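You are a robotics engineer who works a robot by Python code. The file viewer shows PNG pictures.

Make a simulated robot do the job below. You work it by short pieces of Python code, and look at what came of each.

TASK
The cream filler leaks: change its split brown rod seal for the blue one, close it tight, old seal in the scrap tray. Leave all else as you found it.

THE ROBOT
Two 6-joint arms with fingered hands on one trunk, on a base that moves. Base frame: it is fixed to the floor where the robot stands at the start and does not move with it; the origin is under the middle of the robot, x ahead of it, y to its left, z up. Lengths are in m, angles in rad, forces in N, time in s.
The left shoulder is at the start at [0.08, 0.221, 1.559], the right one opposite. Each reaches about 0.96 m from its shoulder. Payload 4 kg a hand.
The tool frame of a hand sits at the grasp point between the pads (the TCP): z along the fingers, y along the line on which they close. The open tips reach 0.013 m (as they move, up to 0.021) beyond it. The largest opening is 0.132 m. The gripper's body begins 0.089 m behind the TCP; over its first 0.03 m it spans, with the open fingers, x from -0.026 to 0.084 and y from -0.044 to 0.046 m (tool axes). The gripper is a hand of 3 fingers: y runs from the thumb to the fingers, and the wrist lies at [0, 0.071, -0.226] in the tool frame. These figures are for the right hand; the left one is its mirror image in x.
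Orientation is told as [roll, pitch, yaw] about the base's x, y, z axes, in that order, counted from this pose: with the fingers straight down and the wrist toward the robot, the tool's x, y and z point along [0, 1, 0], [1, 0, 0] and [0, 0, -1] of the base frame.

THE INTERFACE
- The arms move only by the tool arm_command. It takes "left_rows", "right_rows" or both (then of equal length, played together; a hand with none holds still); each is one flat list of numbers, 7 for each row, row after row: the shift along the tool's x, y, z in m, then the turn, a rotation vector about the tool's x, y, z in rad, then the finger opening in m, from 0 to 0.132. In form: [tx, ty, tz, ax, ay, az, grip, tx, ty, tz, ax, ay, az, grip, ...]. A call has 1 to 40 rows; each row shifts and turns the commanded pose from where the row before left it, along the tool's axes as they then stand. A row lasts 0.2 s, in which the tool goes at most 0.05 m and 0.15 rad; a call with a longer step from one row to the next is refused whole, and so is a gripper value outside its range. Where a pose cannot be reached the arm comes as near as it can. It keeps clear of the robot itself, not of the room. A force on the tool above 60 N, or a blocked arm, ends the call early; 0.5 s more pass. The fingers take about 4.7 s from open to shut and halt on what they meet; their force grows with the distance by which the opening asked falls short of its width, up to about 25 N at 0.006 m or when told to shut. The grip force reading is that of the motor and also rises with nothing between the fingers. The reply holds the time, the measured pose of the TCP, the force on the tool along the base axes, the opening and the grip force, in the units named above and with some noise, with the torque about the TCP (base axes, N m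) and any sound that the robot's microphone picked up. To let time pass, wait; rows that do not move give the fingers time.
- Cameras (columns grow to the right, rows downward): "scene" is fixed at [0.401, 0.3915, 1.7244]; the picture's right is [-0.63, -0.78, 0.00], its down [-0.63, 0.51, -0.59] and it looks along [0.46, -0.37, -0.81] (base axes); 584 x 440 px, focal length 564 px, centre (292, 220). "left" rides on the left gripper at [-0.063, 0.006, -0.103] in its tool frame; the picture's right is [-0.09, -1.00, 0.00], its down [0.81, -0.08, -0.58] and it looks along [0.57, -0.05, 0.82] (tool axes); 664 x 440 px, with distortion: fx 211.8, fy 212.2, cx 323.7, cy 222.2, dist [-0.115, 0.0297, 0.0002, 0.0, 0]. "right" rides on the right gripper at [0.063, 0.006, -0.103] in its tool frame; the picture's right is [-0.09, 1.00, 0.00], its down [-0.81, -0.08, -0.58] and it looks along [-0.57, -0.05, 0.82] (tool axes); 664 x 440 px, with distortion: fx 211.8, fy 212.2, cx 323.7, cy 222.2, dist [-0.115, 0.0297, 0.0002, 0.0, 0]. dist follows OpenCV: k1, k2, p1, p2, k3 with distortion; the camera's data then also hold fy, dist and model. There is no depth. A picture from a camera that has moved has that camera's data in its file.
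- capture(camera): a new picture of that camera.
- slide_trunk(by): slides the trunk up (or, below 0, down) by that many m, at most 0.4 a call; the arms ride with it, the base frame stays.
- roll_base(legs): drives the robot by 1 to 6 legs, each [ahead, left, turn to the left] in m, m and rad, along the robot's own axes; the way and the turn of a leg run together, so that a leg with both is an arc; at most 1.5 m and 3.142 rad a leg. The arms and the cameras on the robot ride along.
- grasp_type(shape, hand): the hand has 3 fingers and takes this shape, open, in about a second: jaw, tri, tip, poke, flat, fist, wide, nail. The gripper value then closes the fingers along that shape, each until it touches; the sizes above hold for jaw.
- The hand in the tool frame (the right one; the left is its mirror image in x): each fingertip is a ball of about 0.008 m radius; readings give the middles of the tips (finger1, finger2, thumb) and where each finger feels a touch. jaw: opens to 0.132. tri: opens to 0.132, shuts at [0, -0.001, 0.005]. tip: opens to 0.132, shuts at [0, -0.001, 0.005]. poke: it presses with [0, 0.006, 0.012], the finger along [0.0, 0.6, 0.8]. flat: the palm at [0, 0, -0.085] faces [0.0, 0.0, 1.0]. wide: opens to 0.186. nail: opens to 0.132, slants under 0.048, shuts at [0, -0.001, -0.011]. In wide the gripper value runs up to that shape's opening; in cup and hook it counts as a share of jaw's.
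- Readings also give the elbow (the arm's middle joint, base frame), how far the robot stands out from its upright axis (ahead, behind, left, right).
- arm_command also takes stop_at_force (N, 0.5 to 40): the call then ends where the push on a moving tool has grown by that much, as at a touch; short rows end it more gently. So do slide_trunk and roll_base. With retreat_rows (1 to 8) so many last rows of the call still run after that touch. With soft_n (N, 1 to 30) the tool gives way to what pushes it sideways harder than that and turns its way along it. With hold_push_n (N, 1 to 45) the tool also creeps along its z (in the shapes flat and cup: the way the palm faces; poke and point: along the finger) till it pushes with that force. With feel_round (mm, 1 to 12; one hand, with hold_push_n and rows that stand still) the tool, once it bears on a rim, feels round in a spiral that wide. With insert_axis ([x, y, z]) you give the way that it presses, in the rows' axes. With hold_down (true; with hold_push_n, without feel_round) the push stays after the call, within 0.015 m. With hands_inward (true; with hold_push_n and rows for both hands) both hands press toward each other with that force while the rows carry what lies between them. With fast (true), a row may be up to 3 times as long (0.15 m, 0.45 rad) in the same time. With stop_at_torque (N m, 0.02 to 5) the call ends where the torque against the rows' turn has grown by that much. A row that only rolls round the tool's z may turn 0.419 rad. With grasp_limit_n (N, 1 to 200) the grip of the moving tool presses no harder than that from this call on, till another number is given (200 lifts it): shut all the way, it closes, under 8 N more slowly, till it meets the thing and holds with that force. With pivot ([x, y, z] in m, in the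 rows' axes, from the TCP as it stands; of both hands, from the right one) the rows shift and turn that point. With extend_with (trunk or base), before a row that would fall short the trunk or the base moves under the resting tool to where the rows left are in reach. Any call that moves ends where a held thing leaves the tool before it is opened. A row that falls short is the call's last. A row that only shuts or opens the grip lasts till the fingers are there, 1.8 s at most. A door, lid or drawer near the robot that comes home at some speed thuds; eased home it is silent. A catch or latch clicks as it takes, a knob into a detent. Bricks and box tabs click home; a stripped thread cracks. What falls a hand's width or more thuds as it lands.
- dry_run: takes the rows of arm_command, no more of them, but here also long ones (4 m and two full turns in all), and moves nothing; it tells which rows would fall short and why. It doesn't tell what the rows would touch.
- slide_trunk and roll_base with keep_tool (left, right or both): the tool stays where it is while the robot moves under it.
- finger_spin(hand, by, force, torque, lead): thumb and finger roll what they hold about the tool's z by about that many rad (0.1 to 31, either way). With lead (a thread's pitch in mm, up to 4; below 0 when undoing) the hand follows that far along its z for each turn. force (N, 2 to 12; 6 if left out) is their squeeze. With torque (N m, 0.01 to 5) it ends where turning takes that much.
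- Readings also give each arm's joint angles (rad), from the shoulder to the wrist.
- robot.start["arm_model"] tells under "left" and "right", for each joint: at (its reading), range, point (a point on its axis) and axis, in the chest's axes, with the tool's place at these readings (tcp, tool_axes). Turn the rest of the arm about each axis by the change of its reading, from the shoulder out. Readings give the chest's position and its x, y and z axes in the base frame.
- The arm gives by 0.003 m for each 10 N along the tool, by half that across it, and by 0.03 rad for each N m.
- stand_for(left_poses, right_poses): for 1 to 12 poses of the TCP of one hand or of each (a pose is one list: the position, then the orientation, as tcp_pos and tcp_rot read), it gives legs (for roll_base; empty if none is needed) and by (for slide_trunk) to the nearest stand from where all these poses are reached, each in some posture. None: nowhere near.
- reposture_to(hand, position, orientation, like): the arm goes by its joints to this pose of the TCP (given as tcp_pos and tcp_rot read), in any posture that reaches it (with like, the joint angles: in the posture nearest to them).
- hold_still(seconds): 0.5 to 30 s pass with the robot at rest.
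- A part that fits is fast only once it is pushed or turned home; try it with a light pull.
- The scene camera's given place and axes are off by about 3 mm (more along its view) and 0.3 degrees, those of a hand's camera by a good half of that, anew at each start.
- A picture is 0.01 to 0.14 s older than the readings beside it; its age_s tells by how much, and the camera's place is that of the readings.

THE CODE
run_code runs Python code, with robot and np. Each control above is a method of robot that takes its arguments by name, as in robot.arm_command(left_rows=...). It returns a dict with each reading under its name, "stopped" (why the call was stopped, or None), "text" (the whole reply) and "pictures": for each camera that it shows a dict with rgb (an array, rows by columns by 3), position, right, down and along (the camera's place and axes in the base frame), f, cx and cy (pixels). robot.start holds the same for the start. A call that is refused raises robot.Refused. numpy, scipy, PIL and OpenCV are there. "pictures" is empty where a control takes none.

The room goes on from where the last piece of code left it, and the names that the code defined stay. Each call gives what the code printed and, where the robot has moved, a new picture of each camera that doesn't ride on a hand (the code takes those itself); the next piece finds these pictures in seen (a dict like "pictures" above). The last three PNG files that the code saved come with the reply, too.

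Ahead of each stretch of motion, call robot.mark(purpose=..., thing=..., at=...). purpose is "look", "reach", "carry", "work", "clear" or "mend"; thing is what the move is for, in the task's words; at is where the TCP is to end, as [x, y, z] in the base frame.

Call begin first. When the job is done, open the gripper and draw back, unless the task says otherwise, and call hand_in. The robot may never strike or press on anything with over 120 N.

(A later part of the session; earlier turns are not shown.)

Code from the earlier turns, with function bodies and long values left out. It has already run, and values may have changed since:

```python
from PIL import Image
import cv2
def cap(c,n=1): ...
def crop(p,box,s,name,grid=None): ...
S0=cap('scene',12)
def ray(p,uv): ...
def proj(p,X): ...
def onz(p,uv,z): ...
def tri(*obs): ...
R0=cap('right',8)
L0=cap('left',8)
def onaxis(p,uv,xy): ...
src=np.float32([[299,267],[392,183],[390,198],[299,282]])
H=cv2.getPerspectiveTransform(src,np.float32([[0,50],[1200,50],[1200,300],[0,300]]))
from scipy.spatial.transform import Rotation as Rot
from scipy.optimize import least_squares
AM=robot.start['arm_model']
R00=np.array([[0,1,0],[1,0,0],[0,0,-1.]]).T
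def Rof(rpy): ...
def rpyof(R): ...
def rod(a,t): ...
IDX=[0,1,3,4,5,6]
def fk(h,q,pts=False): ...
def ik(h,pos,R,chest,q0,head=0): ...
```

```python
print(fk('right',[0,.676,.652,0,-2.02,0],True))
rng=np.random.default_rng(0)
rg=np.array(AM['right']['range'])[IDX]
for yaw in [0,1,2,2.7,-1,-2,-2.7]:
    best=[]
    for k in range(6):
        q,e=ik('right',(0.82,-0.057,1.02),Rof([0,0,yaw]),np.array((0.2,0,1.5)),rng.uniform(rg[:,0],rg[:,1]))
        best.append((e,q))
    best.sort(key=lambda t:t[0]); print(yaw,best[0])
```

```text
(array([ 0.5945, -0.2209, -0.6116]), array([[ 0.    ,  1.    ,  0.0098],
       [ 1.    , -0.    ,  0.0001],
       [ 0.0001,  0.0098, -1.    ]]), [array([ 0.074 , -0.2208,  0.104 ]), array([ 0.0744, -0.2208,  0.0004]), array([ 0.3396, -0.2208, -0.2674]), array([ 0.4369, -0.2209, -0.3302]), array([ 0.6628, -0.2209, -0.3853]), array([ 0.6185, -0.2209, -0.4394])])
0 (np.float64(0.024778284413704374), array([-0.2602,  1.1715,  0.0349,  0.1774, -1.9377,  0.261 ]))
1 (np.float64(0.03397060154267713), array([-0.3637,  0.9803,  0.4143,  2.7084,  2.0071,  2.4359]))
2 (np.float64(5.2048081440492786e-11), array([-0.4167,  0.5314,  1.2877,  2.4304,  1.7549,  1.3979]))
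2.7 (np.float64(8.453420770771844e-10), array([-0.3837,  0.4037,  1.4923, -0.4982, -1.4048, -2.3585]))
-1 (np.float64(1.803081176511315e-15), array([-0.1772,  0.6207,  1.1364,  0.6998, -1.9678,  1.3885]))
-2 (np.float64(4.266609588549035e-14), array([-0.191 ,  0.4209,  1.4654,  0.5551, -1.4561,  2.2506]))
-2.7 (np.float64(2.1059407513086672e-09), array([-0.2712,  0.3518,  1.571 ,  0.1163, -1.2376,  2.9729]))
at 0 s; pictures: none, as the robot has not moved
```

```python
S0=cap('scene',40)
def rect(p,o,ex,ey,w,h,res=1e-4):
    U,V=np.meshgrid(np.arange(0,w,res),np.arange(0,h,res))
    X=o+U[...,None]*ex+V[...,None]*ey
    uv=proj(p,X.reshape(-1,3)).reshape(U.shape+(2,)).astype(np.float32)
    return cv2.remap(p['f32'].astype(np.float32),uv[...,0],uv[...,1],cv2.INTER_LANCZOS4)
a=onz(S0,(299,267),0.935);b=onz(S0,(392,183),0.935);ex=(b-a)/np.linalg.norm(b-a);print(a,b,ex)
im=rect(S0,a+ex*0.045,ex,np.array([0,0,-1.]),0.135,0.045).mean(2)
lo,hi=np.percentile(im[60:400],[0.5,99.5]);Image.fromarray(np.clip((im-lo)/(hi-lo)*255,0,255).astype(np.uint8)).save('a.png')
q0=np.array([-0.19,0.42,1.46,0.55,-1.45,2.25])
for chest in [(0.2,0,1.45),(0.25,0.0,1.45),(0.3,0.08,1.5),(0.3,0.08,1.45),(0.33,0.08,1.559),(0.3,0.08,1.4)]:
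  print(chest)
  for pos,yaw in [((0.82,-0.057,1.02),-2.35),((0.82,-0.057,1.17),-2.35),((1.03,-0.395,0.89),-2.6),((0.97,0.2,0.91),-2.3)]:
    print('  ',pos,*ik('right',pos,Rof([0,0,yaw]),np.array(chest),q0))
```

```text
[0.7694 0.0814 0.935 ] [ 0.8018 -0.1632  0.935 ] [ 0.1316 -0.9913  0.    ]
(0.2, 0, 1.45)
   (0.82, -0.057, 1.02) [-0.2255  0.415   1.6261  0.3559 -1.4373  2.6396] 6.8209437738052264e-12
   (0.82, -0.057, 1.17) [-0.2252  0.6213  1.777   0.3603 -1.7724  2.7641] 6.171767499312215e-11
   (1.03, -0.395, 0.89) [ 0.2882  1.0139  0.2115  0.7301 -0.741   1.878 ] 0.06727389946296564
   (0.97, 0.2, 0.91) [-0.5205  1.0429  0.2115  0.4089 -0.4999  2.5359] 0.07680252947611947
(0.25, 0.0, 1.45)
   (0.82, -0.057, 1.02) [-0.2498  0.2957  1.8083  0.3397 -1.4892  2.6813] 2.0074903219384977e-10
   (0.82, -0.057, 1.17) [-0.2495  0.528   1.9595  0.353  -1.8504  2.8112] 1.4050959239564313e-08
   (1.03, -0.395, 0.89) [ 0.3128  0.9982  0.2115  0.722  -0.7977  1.877 ] 0.030373668874552066
   (0.97, 0.2, 0.91) [-0.5542  1.0311  0.2115  0.3583 -0.5275  2.6103] 0.04245312081809857
(0.3, 0.08, 1.5)
   (0.82, -0.057, 1.02) [-0.0848  0.0903  1.9279  0.4334 -1.4647  2.5134] 1.215782546073363e-14
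   (0.82, -0.057, 1.17) [-0.0847  0.308   2.1432  0.4505 -1.8573  2.6981] 1.0420333987771804e-12
   (1.03, -0.395, 0.89) [ 0.4503  0.9278  0.2115  0.7945 -0.8209  1.6826] 0.038549746772001105
   (0.97, 0.2, 0.91) [-0.4848  0.8637  0.3595  0.4114 -0.6001  2.5188] 5.115751786114651e-11
(0.3, 0.08, 1.45)
   (0.82, -0.057, 1.02) [-0.0848  0.1445  2.0182  0.4309 -1.5959  2.5739] 5.165740000631215e-08
   (0.82, -0.057, 1.17) [-0.0846  0.4147  2.1763  0.4732 -1.9825  2.7644] 3.001096994489738e-10
   (1.03, -0.395, 0.89) [ 0.4529  0.9927  0.2115  0.7461 -0.899   1.7583] 0.017773075946538645
   (0.97, 0.2, 0.91) [-0.4846  0.7393  0.7509  0.3052 -0.8506  2.6594] 1.1298234469998429e-12
(0.33, 0.08, 1.559)
   (0.82, -0.057, 1.02) [-0.0918 -0.0276  1.8863  0.4421 -1.3174  2.4507] 2.6520870130590187e-12
   (0.82, -0.057, 1.17) [-0.0917  0.1342  2.1722  0.4325 -1.7242  2.6392] 6.731346457527963e-11
   (1.03, -0.395, 0.89) [ 0.4692  0.8418  0.2115  0.8581 -0.7655  1.5746] 0.04726031253104789
   (0.97, 0.2, 0.91) [-0.5091  0.8436  0.2115  0.5271 -0.4298  2.3978] 0.007258190267274878
(0.3, 0.08, 1.4)
   (0.82, -0.057, 1.02) [-0.0847  0.2174  2.0902  0.4365 -1.7274  2.635 ] 3.0957800804374857e-10
   (0.82, -0.057, 1.17) [-0.0782  0.4878  2.1915  0.5028 -2.0071  2.8129] 0.02376417560640989
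   (1.03, -0.395, 0.89) [ 0.4549  1.0426  0.2487  0.6973 -0.9944  1.843 ] 1.2405718995780826e-10
   (0.97, 0.2, 0.91) [-0.4845  0.7158  0.9399  0.2702 -1.0094  2.7178] 6.035329458593967e-08
at 0 s; pictures: a.png
```

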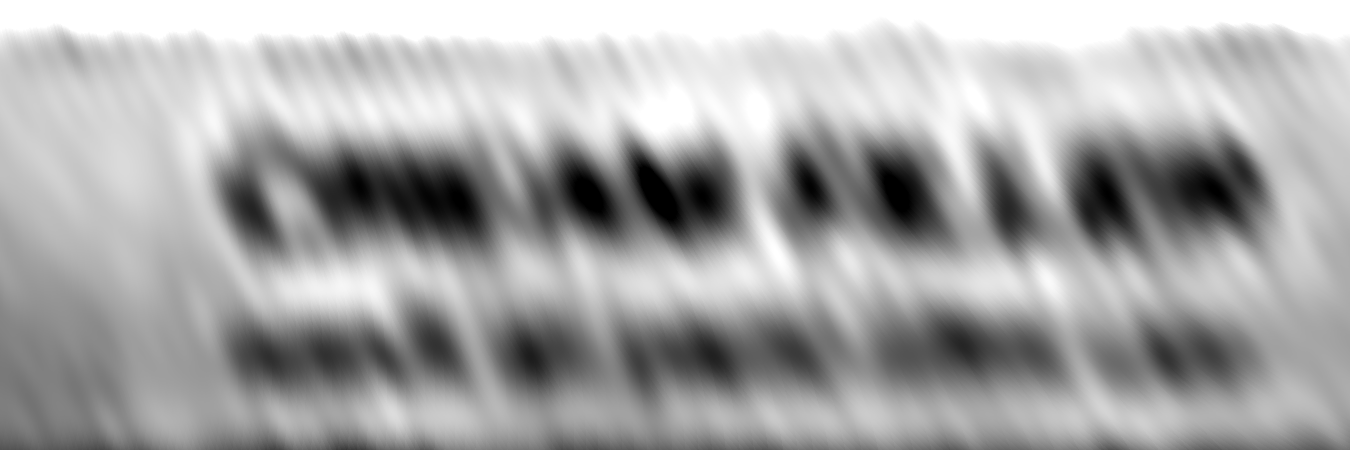

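```python
import itertools,time
qR=np.array([-0.19,0.42,1.46,0.55,-1.45,2.25])
def marg(h,q,e):
    rg=np.array(AM[h]['range'])[IDX].copy(); rg[2,0]=0.3
    return -e*10 if e>1e-3 else float(np.min(np.minimum(q-rg[:,0],rg[:,1]-q)))
res=[]
t0=time.time()
for x,y,z,hd in itertools.product([0.24,0.28,0.32],[-0.04,0.0,0.04],[1.40,1.44,1.48],[0,0.13,0.3]):
    ch=np.array([x,y,z]);m=[]
    for pos,R in [((0.82,-0.057,1.015),Rof([0,0,-2.35])),((0.82,-0.057,1.15),Rof([0,0,-2.35])),((1.03,-0.395,0.89),Rof([0,0,-2.7])),((0.96,0.18,0.905),Rof([0,0,-2.3]))]:
        m.append(marg('right',*ik('right',pos,R,ch,qR,hd)))
    for pos in [(0.82,-0.057,1.085),(0.82,-0.057,1.18)]:
        m.append(marg('left',*ik('left',pos,Rof([0,0,-2.9]),ch,qR*[-1,1,1,-1,1,-1],hd)))
    res.append((min(m),x,y,z,hd,np.round(m,2)))
res.sort(key=lambda t:-t[0])
for r in res[:25]:print(r)
print(time.time()-t0)
```

```text
(0.148036384022598, 0.28, 0.0, 1.48, 0.3, array([0.35, 0.15, 0.39, 0.24, 0.47, 0.28]))
(0.1453544674917544, 0.28, -0.04, 1.48, 0.3, array([0.26, 0.15, 0.52, 0.19, 0.46, 0.27]))
(0.14144251214131232, 0.32, 0.0, 1.48, 0.13, array([0.3 , 0.16, 0.51, 0.2 , 0.34, 0.14]))
(0.1270632586270677, 0.32, 0.04, 1.48, 0.13, array([0.39, 0.13, 0.36, 0.25, 0.35, 0.16]))
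(0.1172559643806621, 0.32, 0.0, 1.48, 0.3, array([0.32, 0.12, 0.67, 0.16, 0.4 , 0.21]))
(0.11590491911121048, 0.24, -0.04, 1.44, 0.3, array([0.26, 0.12, 0.38, 0.18, 0.45, 0.27]))
(0.1153405865725936, 0.28, 0.04, 1.48, 0.3, array([0.44, 0.12, 0.16, 0.3 , 0.49, 0.31]))
(0.11075394193320509, 0.32, -0.04, 1.48, 0.13, array([0.21, 0.11, 0.61, 0.16, 0.34, 0.13]))
(0.10391683792699258, 0.32, -0.04, 1.48, 0.3, array([0.23, 0.11, 0.76, 0.1 , 0.4 , 0.2 ]))
(0.09228482482374933, 0.32, 0.0, 1.48, 0, array([0.3 , 0.17, 0.29, 0.15, 0.3 , 0.09]))
(0.09203980807871837, 0.28, 0.0, 1.44, 0.13, array([0.29, 0.09, 0.37, 0.24, 0.32, 0.14]))
(0.08406952763486197, 0.32, 0.04, 1.48, 0.3, array([0.38, 0.08, 0.55, 0.23, 0.41, 0.23]))
(0.08300771851438049, 0.24, 0.0, 1.44, 0.3, array([0.33, 0.08, 0.2 , 0.28, 0.47, 0.3 ]))
(0.06761261262956975, 0.28, -0.04, 1.44, 0.3, array([0.23, 0.07, 0.68, 0.15, 0.38, 0.19]))
(0.060231542368412994, 0.28, 0.04, 1.44, 0.13, array([0.37, 0.06, 0.16, 0.29, 0.33, 0.16]))
(0.052945037121621796, 0.24, 0.0, 1.4, 0.13, array([0.28, 0.05, 0.07, 0.16, 0.31, 0.15]))
(0.04898985487591778, 0.32, -0.04, 1.44, 0.13, array([0.18, 0.08, 0.73, 0.11, 0.25, 0.05]))
(0.04456865841682767, 0.32, 0.0, 1.44, 0.13, array([0.26, 0.04, 0.68, 0.16, 0.25, 0.07]))
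(0.03482295924156009, 0.28, 0.0, 1.44, 0.3, array([0.31, 0.03, 0.58, 0.2 , 0.39, 0.21]))
(0.03281966008500037, 0.32, 0.04, 1.44, 0, array([0.34, 0.05, 0.38, 0.25, 0.22, 0.03]))
(0.026586291287215902, 0.28, -0.04, 1.4, 0.13, array([0.19, 0.03, 0.65, 0.16, 0.23, 0.05]))
(0.024023041220372576, 0.32, -0.04, 1.44, 0.3, array([0.19, 0.02, 0.75, 0.08, 0.31, 0.12]))
(0.017413589398108886, 0.24, -0.04, 1.4, 0.3, array([0.23, 0.02, 0.56, 0.19, 0.37, 0.21]))
(0.013580527443368684, 0.32, 0.0, 1.44, 0, array([0.26, 0.09, 0.51, 0.2 , 0.21, 0.01]))
(0.012668144475712628, 0.32, 0.04, 1.44, 0.13, array([0.34, 0.01, 0.56, 0.22, 0.26, 0.09]))
6.542475700378418
at 0 s; pictures: none, as the robot has not moved
```

```python
ST=dict(robot.start)
def upd(r):
    for k,v in r.items():
        if k!='pictures': ST[k]=v
    return r
def pose(h): return np.array(ST[h+'_tcp_pos'],float),Rof(ST[h+'_tcp_rot'])
def qof(h): return np.array(ST[h+'_joint angles'])[IDX]
def rows_from(p,R,poses,grips):
    rows=[]
    for (p2,R2),g in zip(poses,grips):
        rows+=list(R.T@(p2-p))+list(Rot.from_matrix(R.T@R2).as_rotvec())+[float(g)]; p,R=p2,R2
    return [float(x) for x in rows]
def show(r,hs=('left','right')):
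    print('t',r.get('time'),'stopped:',r['stopped'])
    for l in r['text'].split('\n'):
        if any(l.startswith(o+'_') for o in ('left','right') if o not in hs): continue
        if any(k in l for k in ('elbow','stands out','chest axes','trunk travel','time:')): continue
        print(' ',l)
CH=np.array([0.283,-0.02,1.474]);HD=0.3
qLf,e=ik('left',(0.80,-0.045,1.17),Rof([0,0,-2.8]),CH,qR*[-1,1,1,-1,1,-1],HD);print(qLf,e)
qRf,e=ik('right',(0.87,-0.28,1.12),Rof([0,0,-2.45]),CH,qR,HD);print(qRf,e)
ch0=np.array(ST['chest position']);Rc0=np.array(ST['chest axes']).T
N=30;ss=np.linspace(0,1,N+1)[1:];ss=0.45*ss+0.55*(3*ss**2-2*ss**3)
rows={}
for h,qf,g in [('left',qLf,0.075),('right',qRf,0.085)]:
    q0=qof(h);ps=[]
    for s in ss:
        a,B=fk(h,q0+(qf-q0)*s);ps.append((ch0+Rc0@a,Rot.from_matrix(Rc0@B).as_matrix()))
    rows[h]=rows_from(*pose(h),ps,0.132+(g-0.132)*ss)
    A=np.array(rows[h]).reshape(-1,7);print(h,np.linalg.norm(A[:,:3],axis=1).max(),np.linalg.norm(A[:,3:6],axis=1).max())
    for p,R in ps[2::3]:print(p,rpyof(R))
print(robot.dry_run(left_rows=rows['left'],right_rows=rows['right'])['text'])
```

```text
[-0.8652  0.6188  1.6947 -0.5445 -1.802  -2.5033] 1.254886210918255e-08
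[ 0.5855  0.2962  2.0692  0.5901 -1.8735  2.489 ] 1.7554706269608873e-08
left 0.026304166673049505 0.13876631221071722
[0.6164 0.1865 0.9583] [-0.0561 -0.0763 -0.1768]
[0.637  0.1351 0.9821] [-0.1056 -0.1824 -0.4362]
[0.6481 0.0713 1.0149] [-0.1178 -0.2989 -0.7695]
[0.6432 0.0037 1.0539] [-0.076  -0.3907 -1.1688]
[ 0.6223 -0.0579  1.0951] [ 0.0062 -0.422  -1.6082]
[ 0.5913 -0.1065  1.1352] [ 0.0838 -0.3794 -2.0379]
[ 0.5579 -0.1399  1.1722] [ 0.117  -0.2835 -2.4133]
[ 0.5283 -0.1604  1.2053] [ 0.0998 -0.1706 -2.7169]
[ 0.5055 -0.1717  1.233 ] [ 0.0513 -0.0715 -2.9468]
[ 0.4905 -0.1771  1.253 ] [-0.0001 -0.0036 -3.1   ]
right 0.018137303189826866 0.12409170188052385
[ 0.6113 -0.2453  0.9548] [-0.053  -0.0739 -0.1599]
[ 0.6267 -0.2807  0.9731] [-0.099  -0.1768 -0.394 ]
[ 0.6339 -0.3233  0.9993] [-0.1088 -0.2879 -0.6948]
[ 0.628  -0.3662  1.0314] [-0.0682 -0.3735 -1.0538]
[ 0.6089 -0.402   1.0661] [ 0.0081 -0.4007 -1.4462]
[ 0.5812 -0.4255  1.1003] [ 0.0786 -0.3586 -1.8268]
[ 0.5511 -0.4358  1.1324] [ 0.108  -0.2674 -2.1563]
[ 0.5237 -0.4355  1.1613] [ 0.0912 -0.1608 -2.4206]
[ 0.5022 -0.4293  1.1855] [ 0.0462 -0.0675 -2.6189]
[ 0.4878 -0.4223  1.2031] [-0.0014 -0.0033 -2.75  ]
left hand would fall short: row 1 (row 1: joint 5 at its end (1 is at the shoulder); short by 0.006 m and 0.035 rad; the last pose is in reach with the trunk moved by -0.1 m; with extend_with the robot looks for a place from which the rows are in reach)
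right hand would fall short: row 1 (row 1: joint 5 at its end (1 is at the shoulder); short by 0.007 m and 0.035 rad; another posture of the arm reaches the last pose; with extend_with the robot looks for a place from which the rows are in reach)
left fingertips at the last pose, as now bent (base frame): [[0.414, -0.167, 1.249], [0.415, -0.191, 1.249], [0.564, -0.173, 1.25]]
right fingertips at the last pose, as now bent (base frame): [[0.422, -0.461, 1.2], [0.413, -0.439, 1.2], [0.555, -0.393, 1.2]]
at 0 s; pictures: scene
```

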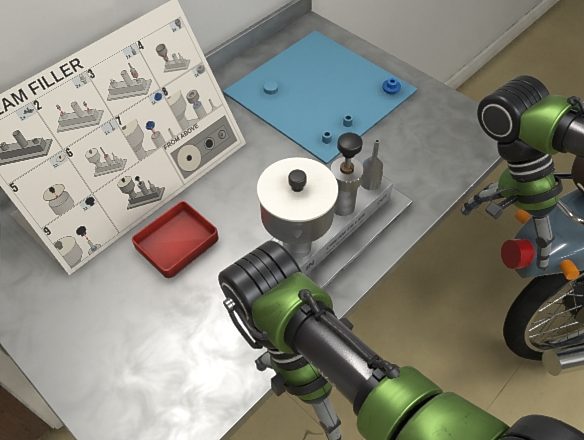

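```python
PS={};GS={}
for h,qf,g in [('left',qLf,0.075),('right',qRf,0.085)]:
    q0=qof(h);ps=[]
    for i,s in enumerate(ss):
        q=q0+(qf-q0)*s
        q[4]=max(q[4],min(-2.02+0.06*(i+1),-1.89))
        q[1]-=0.11*np.sin(np.pi*s**0.6); q[2]+=0.11*np.sin(np.pi*s**0.6)
        a,B=fk(h,q);ps.append((ch0+Rc0@a,Rot.from_matrix(Rc0@B).as_matrix()))
    PS[h]=ps;GS[h]=0.132+(g-0.132)*ss
    rows[h]=rows_from(*pose(h),ps,GS[h])
    A=np.array(rows[h]).reshape(-1,7);print(h,np.linalg.norm(A[:,:3],axis=1).max(),np.linalg.norm(A[:,3:6],axis=1).max())
    for p,R in ps[2::3]:print(p,rpyof(R))
print(robot.dry_run(left_rows=rows['left'],right_rows=rows['right'])['text'])
```

```text
left 0.025836240809455097 0.1357099627717546
[0.6265 0.1859 0.9381] [-0.042  -0.1913 -0.1825]
[0.6336 0.1355 0.9569] [-0.0755 -0.2747 -0.4507]
[0.6346 0.0744 0.9879] [-0.0766 -0.3609 -0.7931]
[0.6239 0.0104 1.0277] [-0.0365 -0.4205 -1.194 ]
[ 0.6013 -0.0479  1.0719] [ 0.0268 -0.4282 -1.622 ]
[ 0.5725 -0.0951  1.1165] [ 0.0838 -0.3794 -2.0379]
[ 0.5457 -0.1307  1.1592] [ 0.117  -0.2835 -2.4133]
[ 0.5217 -0.1544  1.1977] [ 0.0998 -0.1706 -2.7169]
[ 0.503  -0.169   1.2299] [ 0.0513 -0.0715 -2.9468]
[ 0.4905 -0.1771  1.253 ] [-0.0001 -0.0036 -3.1   ]
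right 0.018596420496033297 0.12276059057591118
[ 0.623  -0.2457  0.9347] [-0.0379 -0.1969 -0.1663]
[ 0.6254 -0.2806  0.9489] [-0.0645 -0.2821 -0.4115]
[ 0.6229 -0.3215  0.975 ] [-0.0557 -0.3673 -0.7261]
[ 0.6117 -0.3621  1.0096] [-0.0049 -0.4211 -1.0951]
[ 0.5915 -0.3959  1.0483] [ 0.066  -0.418  -1.4856]
[ 0.5659 -0.4185  1.0873] [ 0.1182 -0.3566 -1.8537]
[ 0.5393 -0.4293  1.1239] [ 0.1271 -0.2598 -2.1692]
[ 0.5156 -0.4307  1.1565] [ 0.0953 -0.1577 -2.4234]
[ 0.4984 -0.427   1.1836] [ 0.0462 -0.0675 -2.6189]
[ 0.4878 -0.4223  1.2031] [-0.0014 -0.0033 -2.75  ]
every row is in reach
left fingertips at the last pose, as now bent (base frame): [[0.414, -0.167, 1.249], [0.415, -0.191, 1.249], [0.563, -0.173, 1.25]]
right fingertips at the last pose, as now bent (base frame): [[0.422, -0.461, 1.199], [0.412, -0.439, 1.199], [0.555, -0.393, 1.2]]
at 0 s; pictures: scene
```

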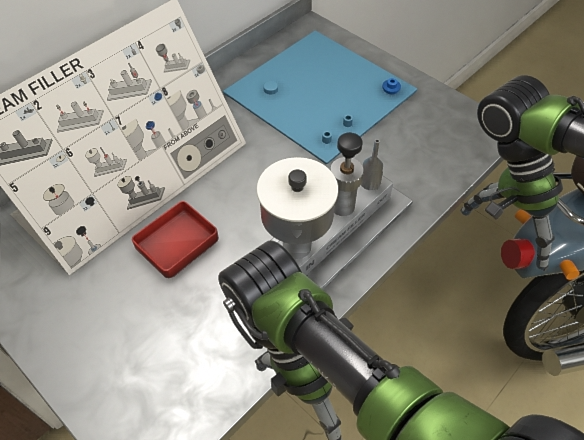

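```python
robot.mark(purpose='reach',thing="knob on the cream filler's rod",at=[0.81,-0.055,1.17])
k=14*7
r=upd(robot.arm_command(left_rows=rows['left'][:k],right_rows=rows['right'][:k]));print(r['stopped'])
L1=cap('left',6);R1=cap('right',6)
if not r['stopped']:
    r=upd(robot.arm_command(left_rows=rows['left'][k:],right_rows=rows['right'][k:]))
show(r)
crop(L1,(0,0,664,440),2,'a.png',50);crop(R1,(0,0,664,440),2,'b.png',50)
```

```text
None
t 8.8 stopped: None
  left_tcp_pos: [0.4875, -0.1768, 1.253]
  left_tcp_rot: [0.002, 0.001, -3.097]
  left_contact_force: [0.5, 0.2, -0.3]
  left_wrist_torque: [-0.03, -0.01, 0.02]
  left_finger_gap: 0.075
  left_grip_force: 0.0
  left_shape: jaw
  left_fingertips: [[-0.011, 0.0447, 0.0056], [0.0124, 0.0451, 0.0044], [0.0003, -0.0479, 0.0041]]
  left_joint angles: [-0.873, 0.607, 0.0, 1.726, -0.553, -1.815, -2.506]
  right_tcp_pos: [0.4845, -0.4238, 1.2047]
  right_tcp_rot: [-0.002, -0.003, -2.749]
  right_contact_force: [-0.3, -0.1, -0.7]
  right_wrist_torque: [0.04, 0.0, -0.02]
  right_finger_gap: 0.0852
  right_grip_force: 0.0
  right_shape: jaw
  right_fingertips: [[0.0125, 0.0511, 0.0049], [-0.0128, 0.0503, 0.0055], [0.0009, -0.0524, 0.0044]]
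  right_joint angles: [0.592, 0.29, 0.0, 2.094, 0.597, -1.892, 2.494]
  left joints allow a turn about the tool's z of: [0.524, -0.349]
  right joints allow a turn about the tool's z of: [0.698, -0.175]
  robot x, y, heading: [-0.0021, -0.0012, -0.0]
  chest position: [0.0039, -0.0027, 1.559]
at 9 s; pictures: scene, a.png, b.png
```

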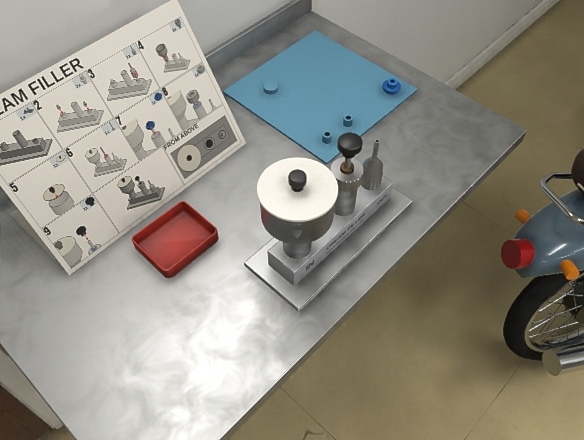

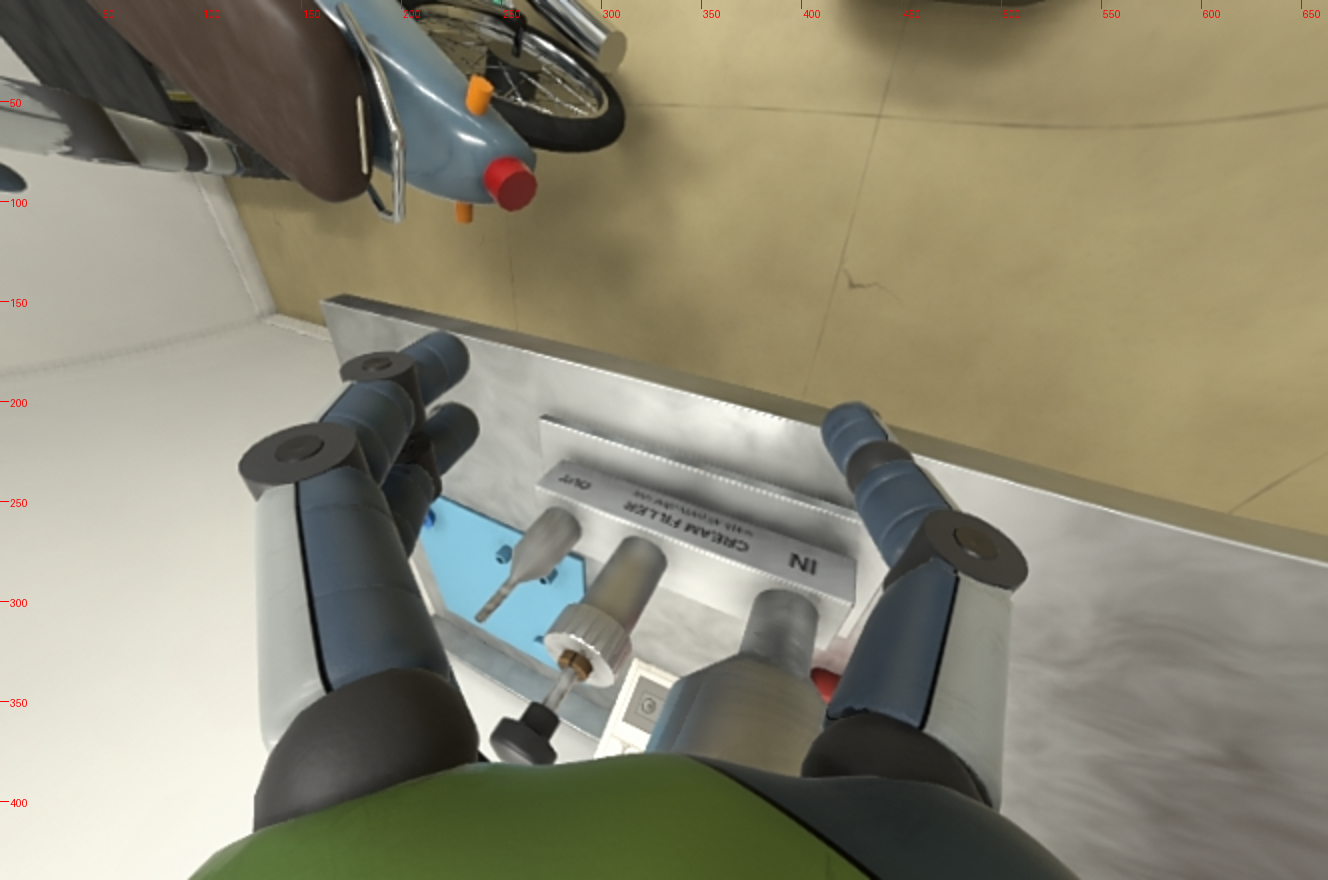

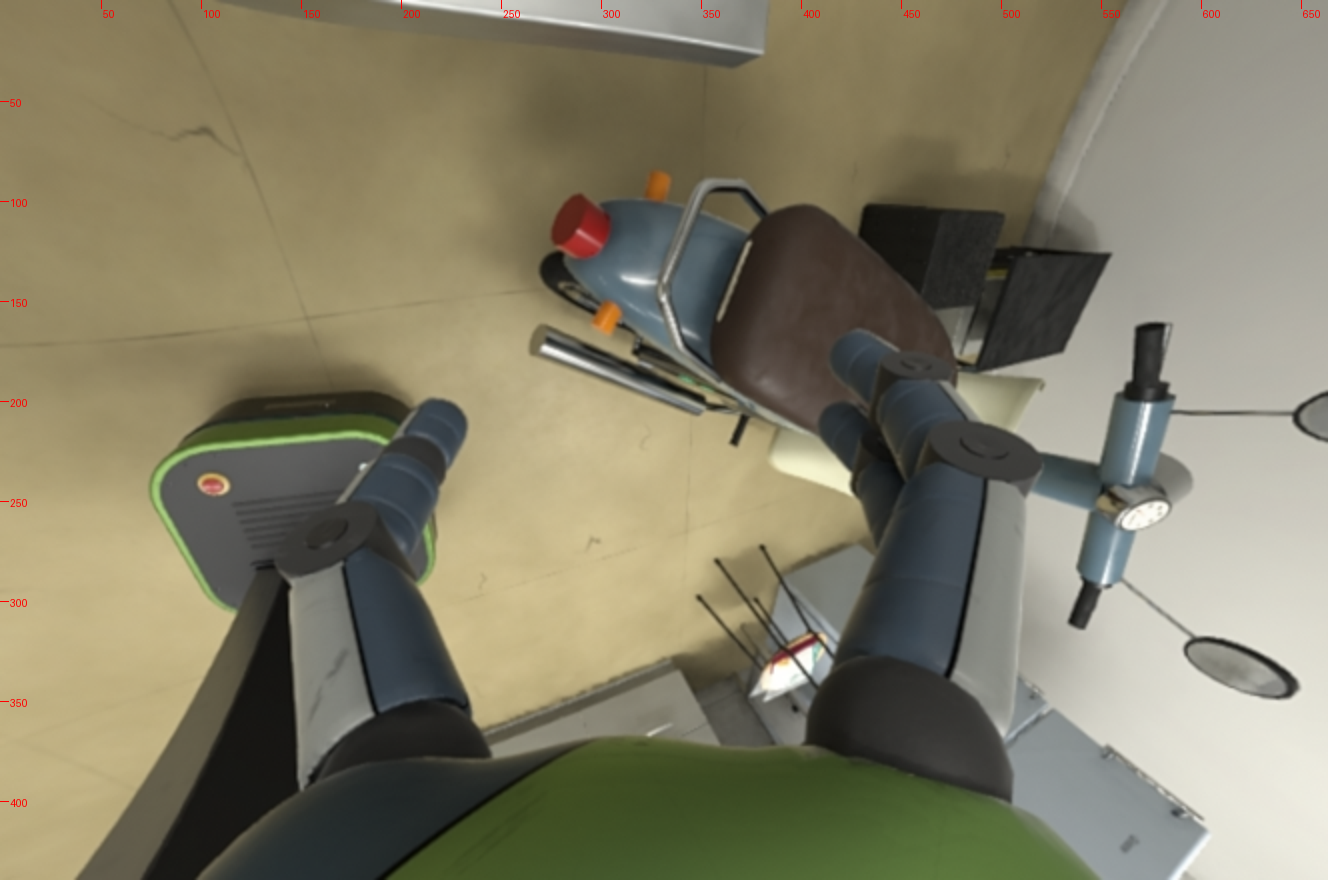

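```python
crop(L1,(225,230,385,390),7,'a.png',10)
S1=cap('scene',12)
print('nozzle tip',tri((S1,(376.6,140.4)),(L1,(239.5,309))))
print('captop',tri((S1,(346.5,168.8)),(L1,(290,328))))
print('block',tri((S1,(392,183)),(L1,(268,242.5))))
print('plate',tri((S1,(411.5,201)),(L1,(269.5,210))))
print('mat',tri((S1,(326,162.5)),(L1,(291.5,279))))
print('s1',tri((S1,(347.5,120)),(L1,(251.5,276.5))))
print('table corner',tri((S1,(526,131)),(L1,(160,151)),(R1,(381,26))))
```

```text
nozzle tip (array([ 0.8267, -0.126 ,  1.0457]), [0.0037, 0.0037])
captop (array([ 0.815 , -0.0502,  1.038 ]), [0.0038, 0.0038])
block (array([ 0.7979, -0.1546,  0.9409]), [0.0036, 0.0036])
plate (array([ 0.7643, -0.1801,  0.9022]), [0.003, 0.003])
mat (array([ 0.9472, -0.131 ,  0.8823]), [0.0036, 0.0036])
s1 (array([ 1.0033, -0.2381,  0.8932]), [0.0026, 0.0026])
table corner (array([ 0.7544, -0.5133,  0.8807]), [0.0047, 0.0032, 0.0027])
at 9 s; pictures: a.png
```

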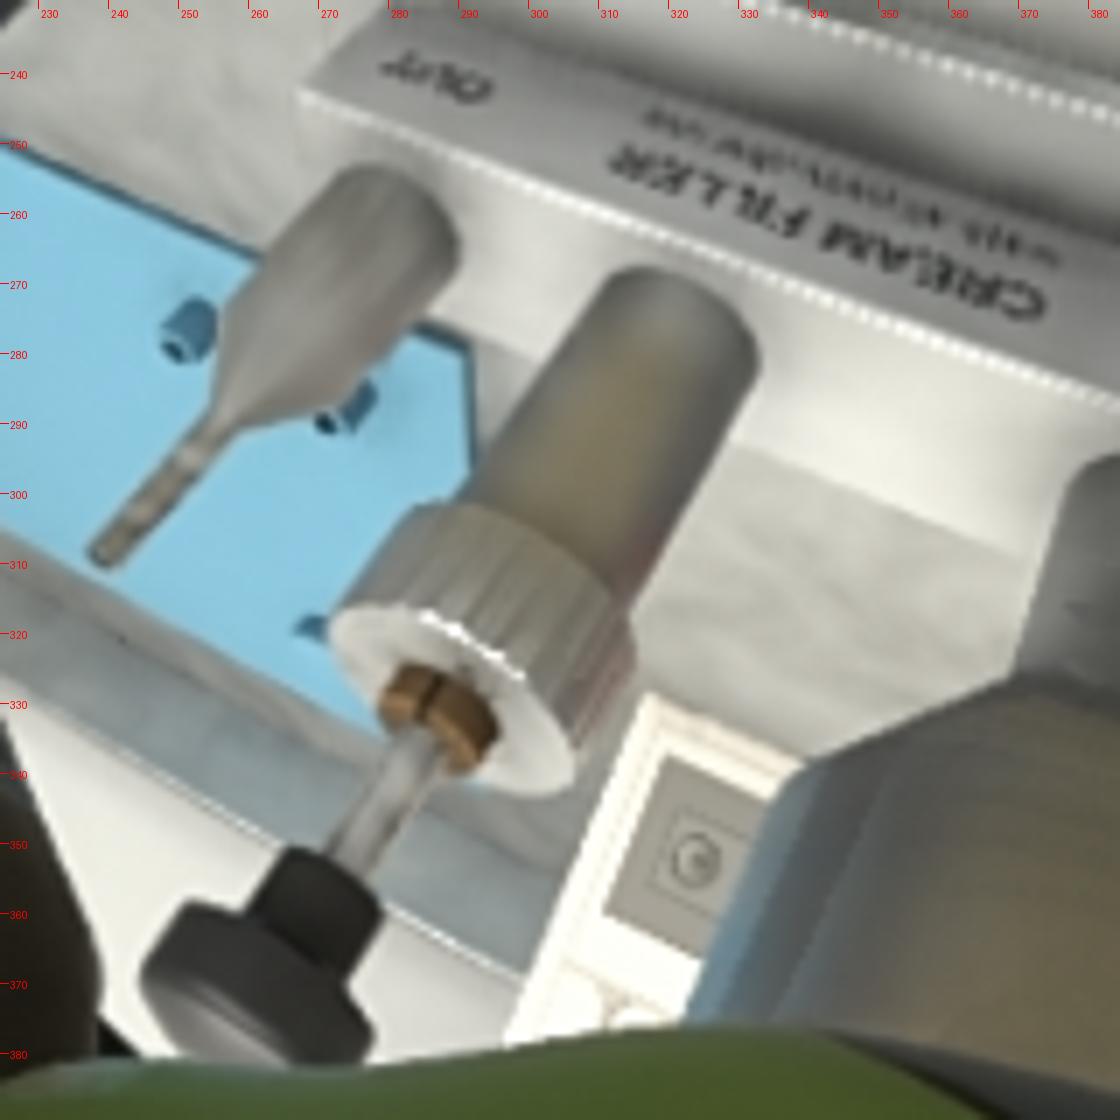

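```python
for n,uv in dict(captop=(289.3,329.5),sealtop=(286,334),knobbot=(273,355.5),headbot=(264,367),headtop=(259,374),capbot=(299,315)).items():
    print(n,onaxis(L1,uv,(0.815,-0.053)))
robot.mark(purpose='reach',thing="knob on the cream filler's rod",at=[0.81,-0.055,1.17])
r=upd(robot.roll_base(legs=[[0.28,-0.064,0.3]]));show(r)
L2=cap('left',6);R2=cap('right',6)
crop(L2,(0,0,664,440),2,'a.png',50);crop(R2,(0,0,664,440),2,'b.png',50)
```

```text
captop [ 0.8161 -0.0471  1.0373]
sealtop [ 0.816  -0.0476  1.0444]
knobbot [ 0.8161 -0.047   1.0737]
headbot [ 0.8158 -0.0486  1.089 ]
headtop [ 0.8157 -0.0491  1.0974]
capbot [ 0.8162 -0.0464  1.0135]
t 11.6 stopped: None
  left_tcp_pos: [0.803, -0.0463, 1.253]
  left_tcp_rot: [0.001, 0.001, -2.799]
  left_contact_force: [-0.3, -0.2, -1.4]
  left_wrist_torque: [-0.05, 0.0, -0.01]
  left_finger_gap: 0.075
  left_grip_force: 0.0
  left_shape: jaw
  left_fingertips: [[-0.011, 0.0447, 0.0056], [0.0124, 0.0451, 0.0044], [0.0003, -0.0479, 0.0041]]
  left_joint angles: [-0.871, 0.607, 0.0, 1.724, -0.553, -1.813, -2.506]
  right_tcp_pos: [0.8719, -0.2827, 1.2043]
  right_tcp_rot: [-0.002, -0.005, -2.447]
  right_contact_force: [0.0, -0.8, 0.0]
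  right_wrist_torque: [0.0, 0.01, 0.0]
  right_finger_gap: 0.0852
  right_grip_force: 0.0
  right_shape: jaw
  right_fingertips: [[0.0125, 0.0511, 0.0049], [-0.0128, 0.0503, 0.0055], [0.0009, -0.0524, 0.0044]]
  right_joint angles: [0.592, 0.291, 0.0, 2.094, 0.597, -1.89, 2.494]
  robot x, y, heading: [0.2816, -0.0188, 0.299]
  chest position: [0.2887, -0.024, 1.5587]
at 12 s; pictures: scene, a.png, b.png
```

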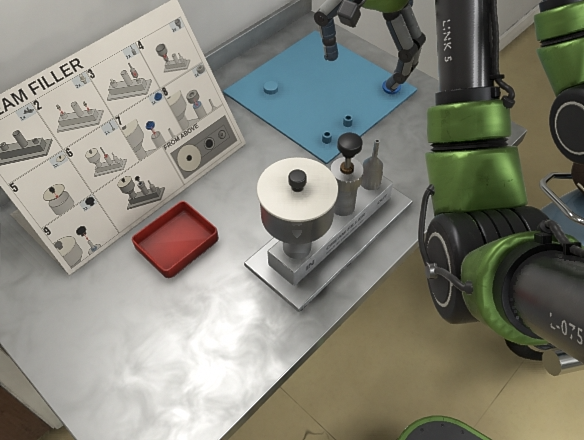

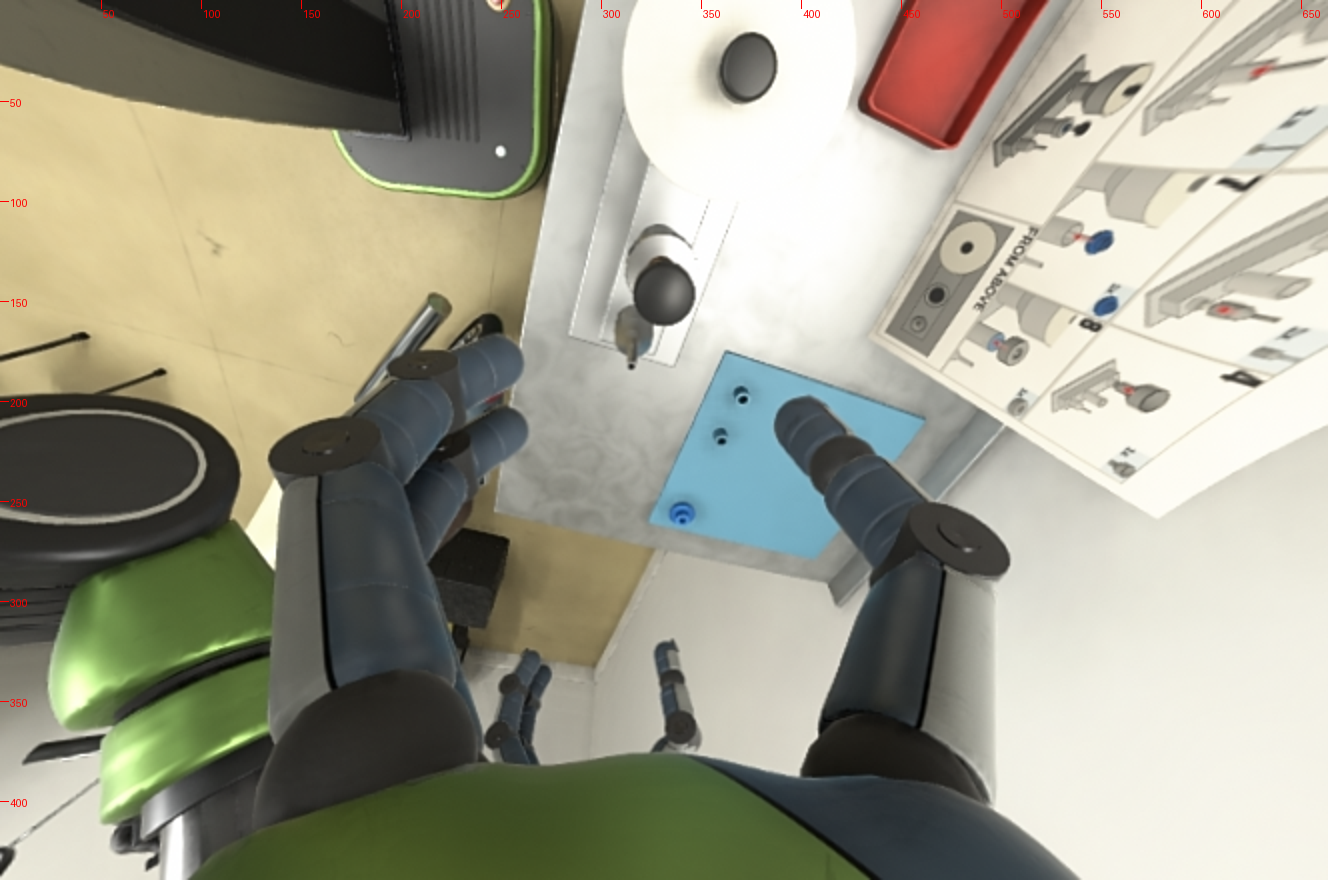

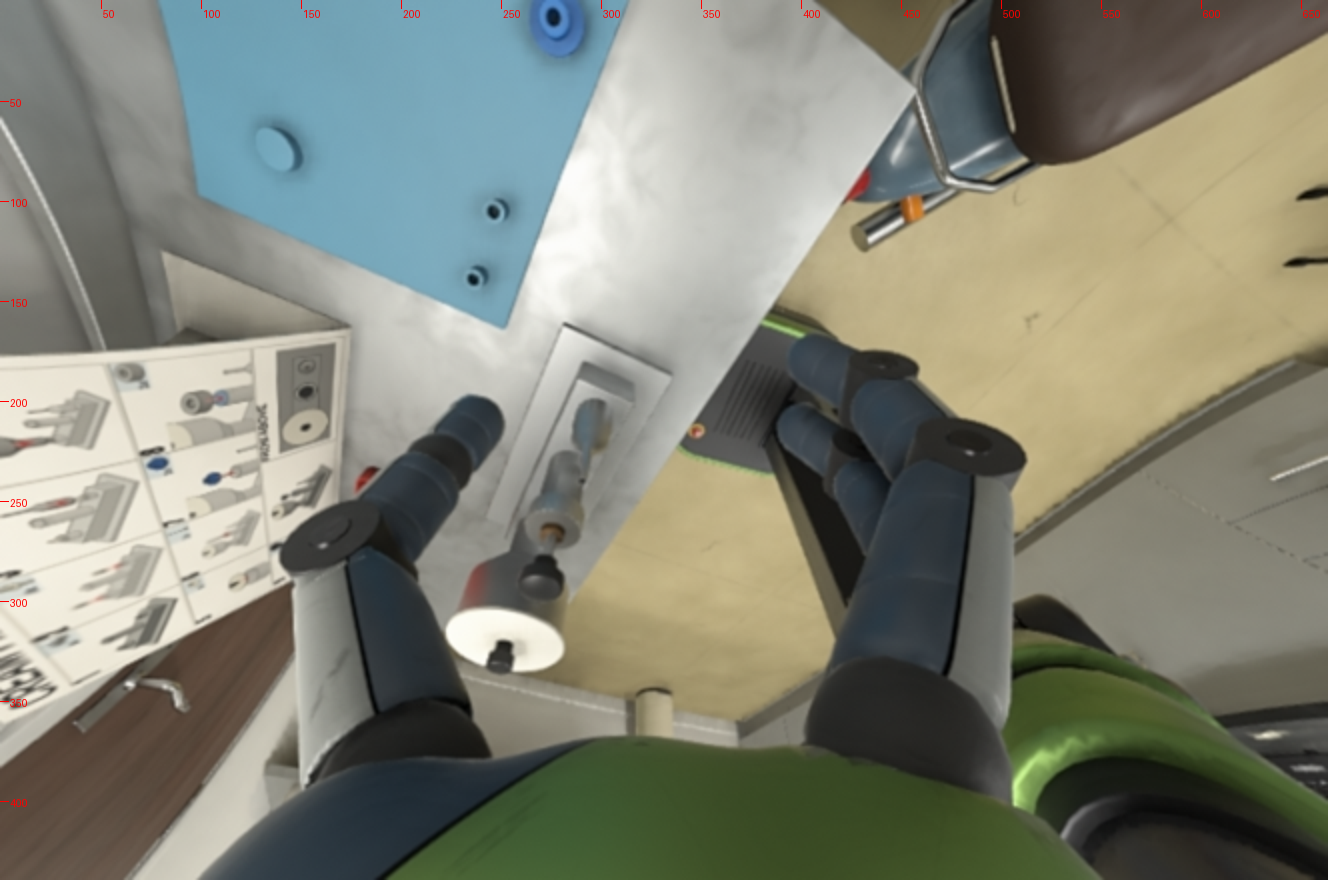

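```python
r=upd(robot.slide_trunk(by=-0.085));show(r)
L3=cap('left',8);R3=cap('right',8);S3=cap('scene',8)
crop(L3,(250,100,420,260),7,'a.png',10);crop(R3,(215,190,345,350),7,'b.png',10)
crop(L3,(0,0,664,440),2,'c.png',50)
```

```text
t 13.2 stopped: None
  left_tcp_pos: [0.8015, -0.0472, 1.1699]
  left_tcp_rot: [0.001, 0.001, -2.799]
  left_contact_force: [-1.1, 0.0, 0.6]
  left_wrist_torque: [-0.01, -0.03, 0.0]
  left_finger_gap: 0.075
  left_grip_force: 0.0
  left_shape: jaw
  left_fingertips: [[-0.011, 0.0447, 0.0056], [0.0124, 0.0451, 0.0044], [0.0003, -0.0479, 0.0041]]
  left_joint angles: [-0.871, 0.607, 0.0, 1.724, -0.553, -1.815, -2.506]
  right_tcp_pos: [0.8711, -0.2822, 1.1212]
  right_tcp_rot: [-0.002, -0.004, -2.447]
  right_contact_force: [0.4, 0.2, 0.7]
  right_wrist_torque: [-0.02, 0.0, -0.01]
  right_finger_gap: 0.0852
  right_grip_force: 0.1
  right_shape: jaw
  right_fingertips: [[0.0125, 0.0511, 0.0049], [-0.0128, 0.0503, 0.0055], [0.0009, -0.0524, 0.0044]]
  right_joint angles: [0.592, 0.291, 0.0, 2.096, 0.597, -1.894, 2.496]
  robot x, y, heading: [0.2815, -0.0188, 0.299]
  chest position: [0.2877, -0.0235, 1.4731]
at 13 s; pictures: scene, a.png, b.png, c.png
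```

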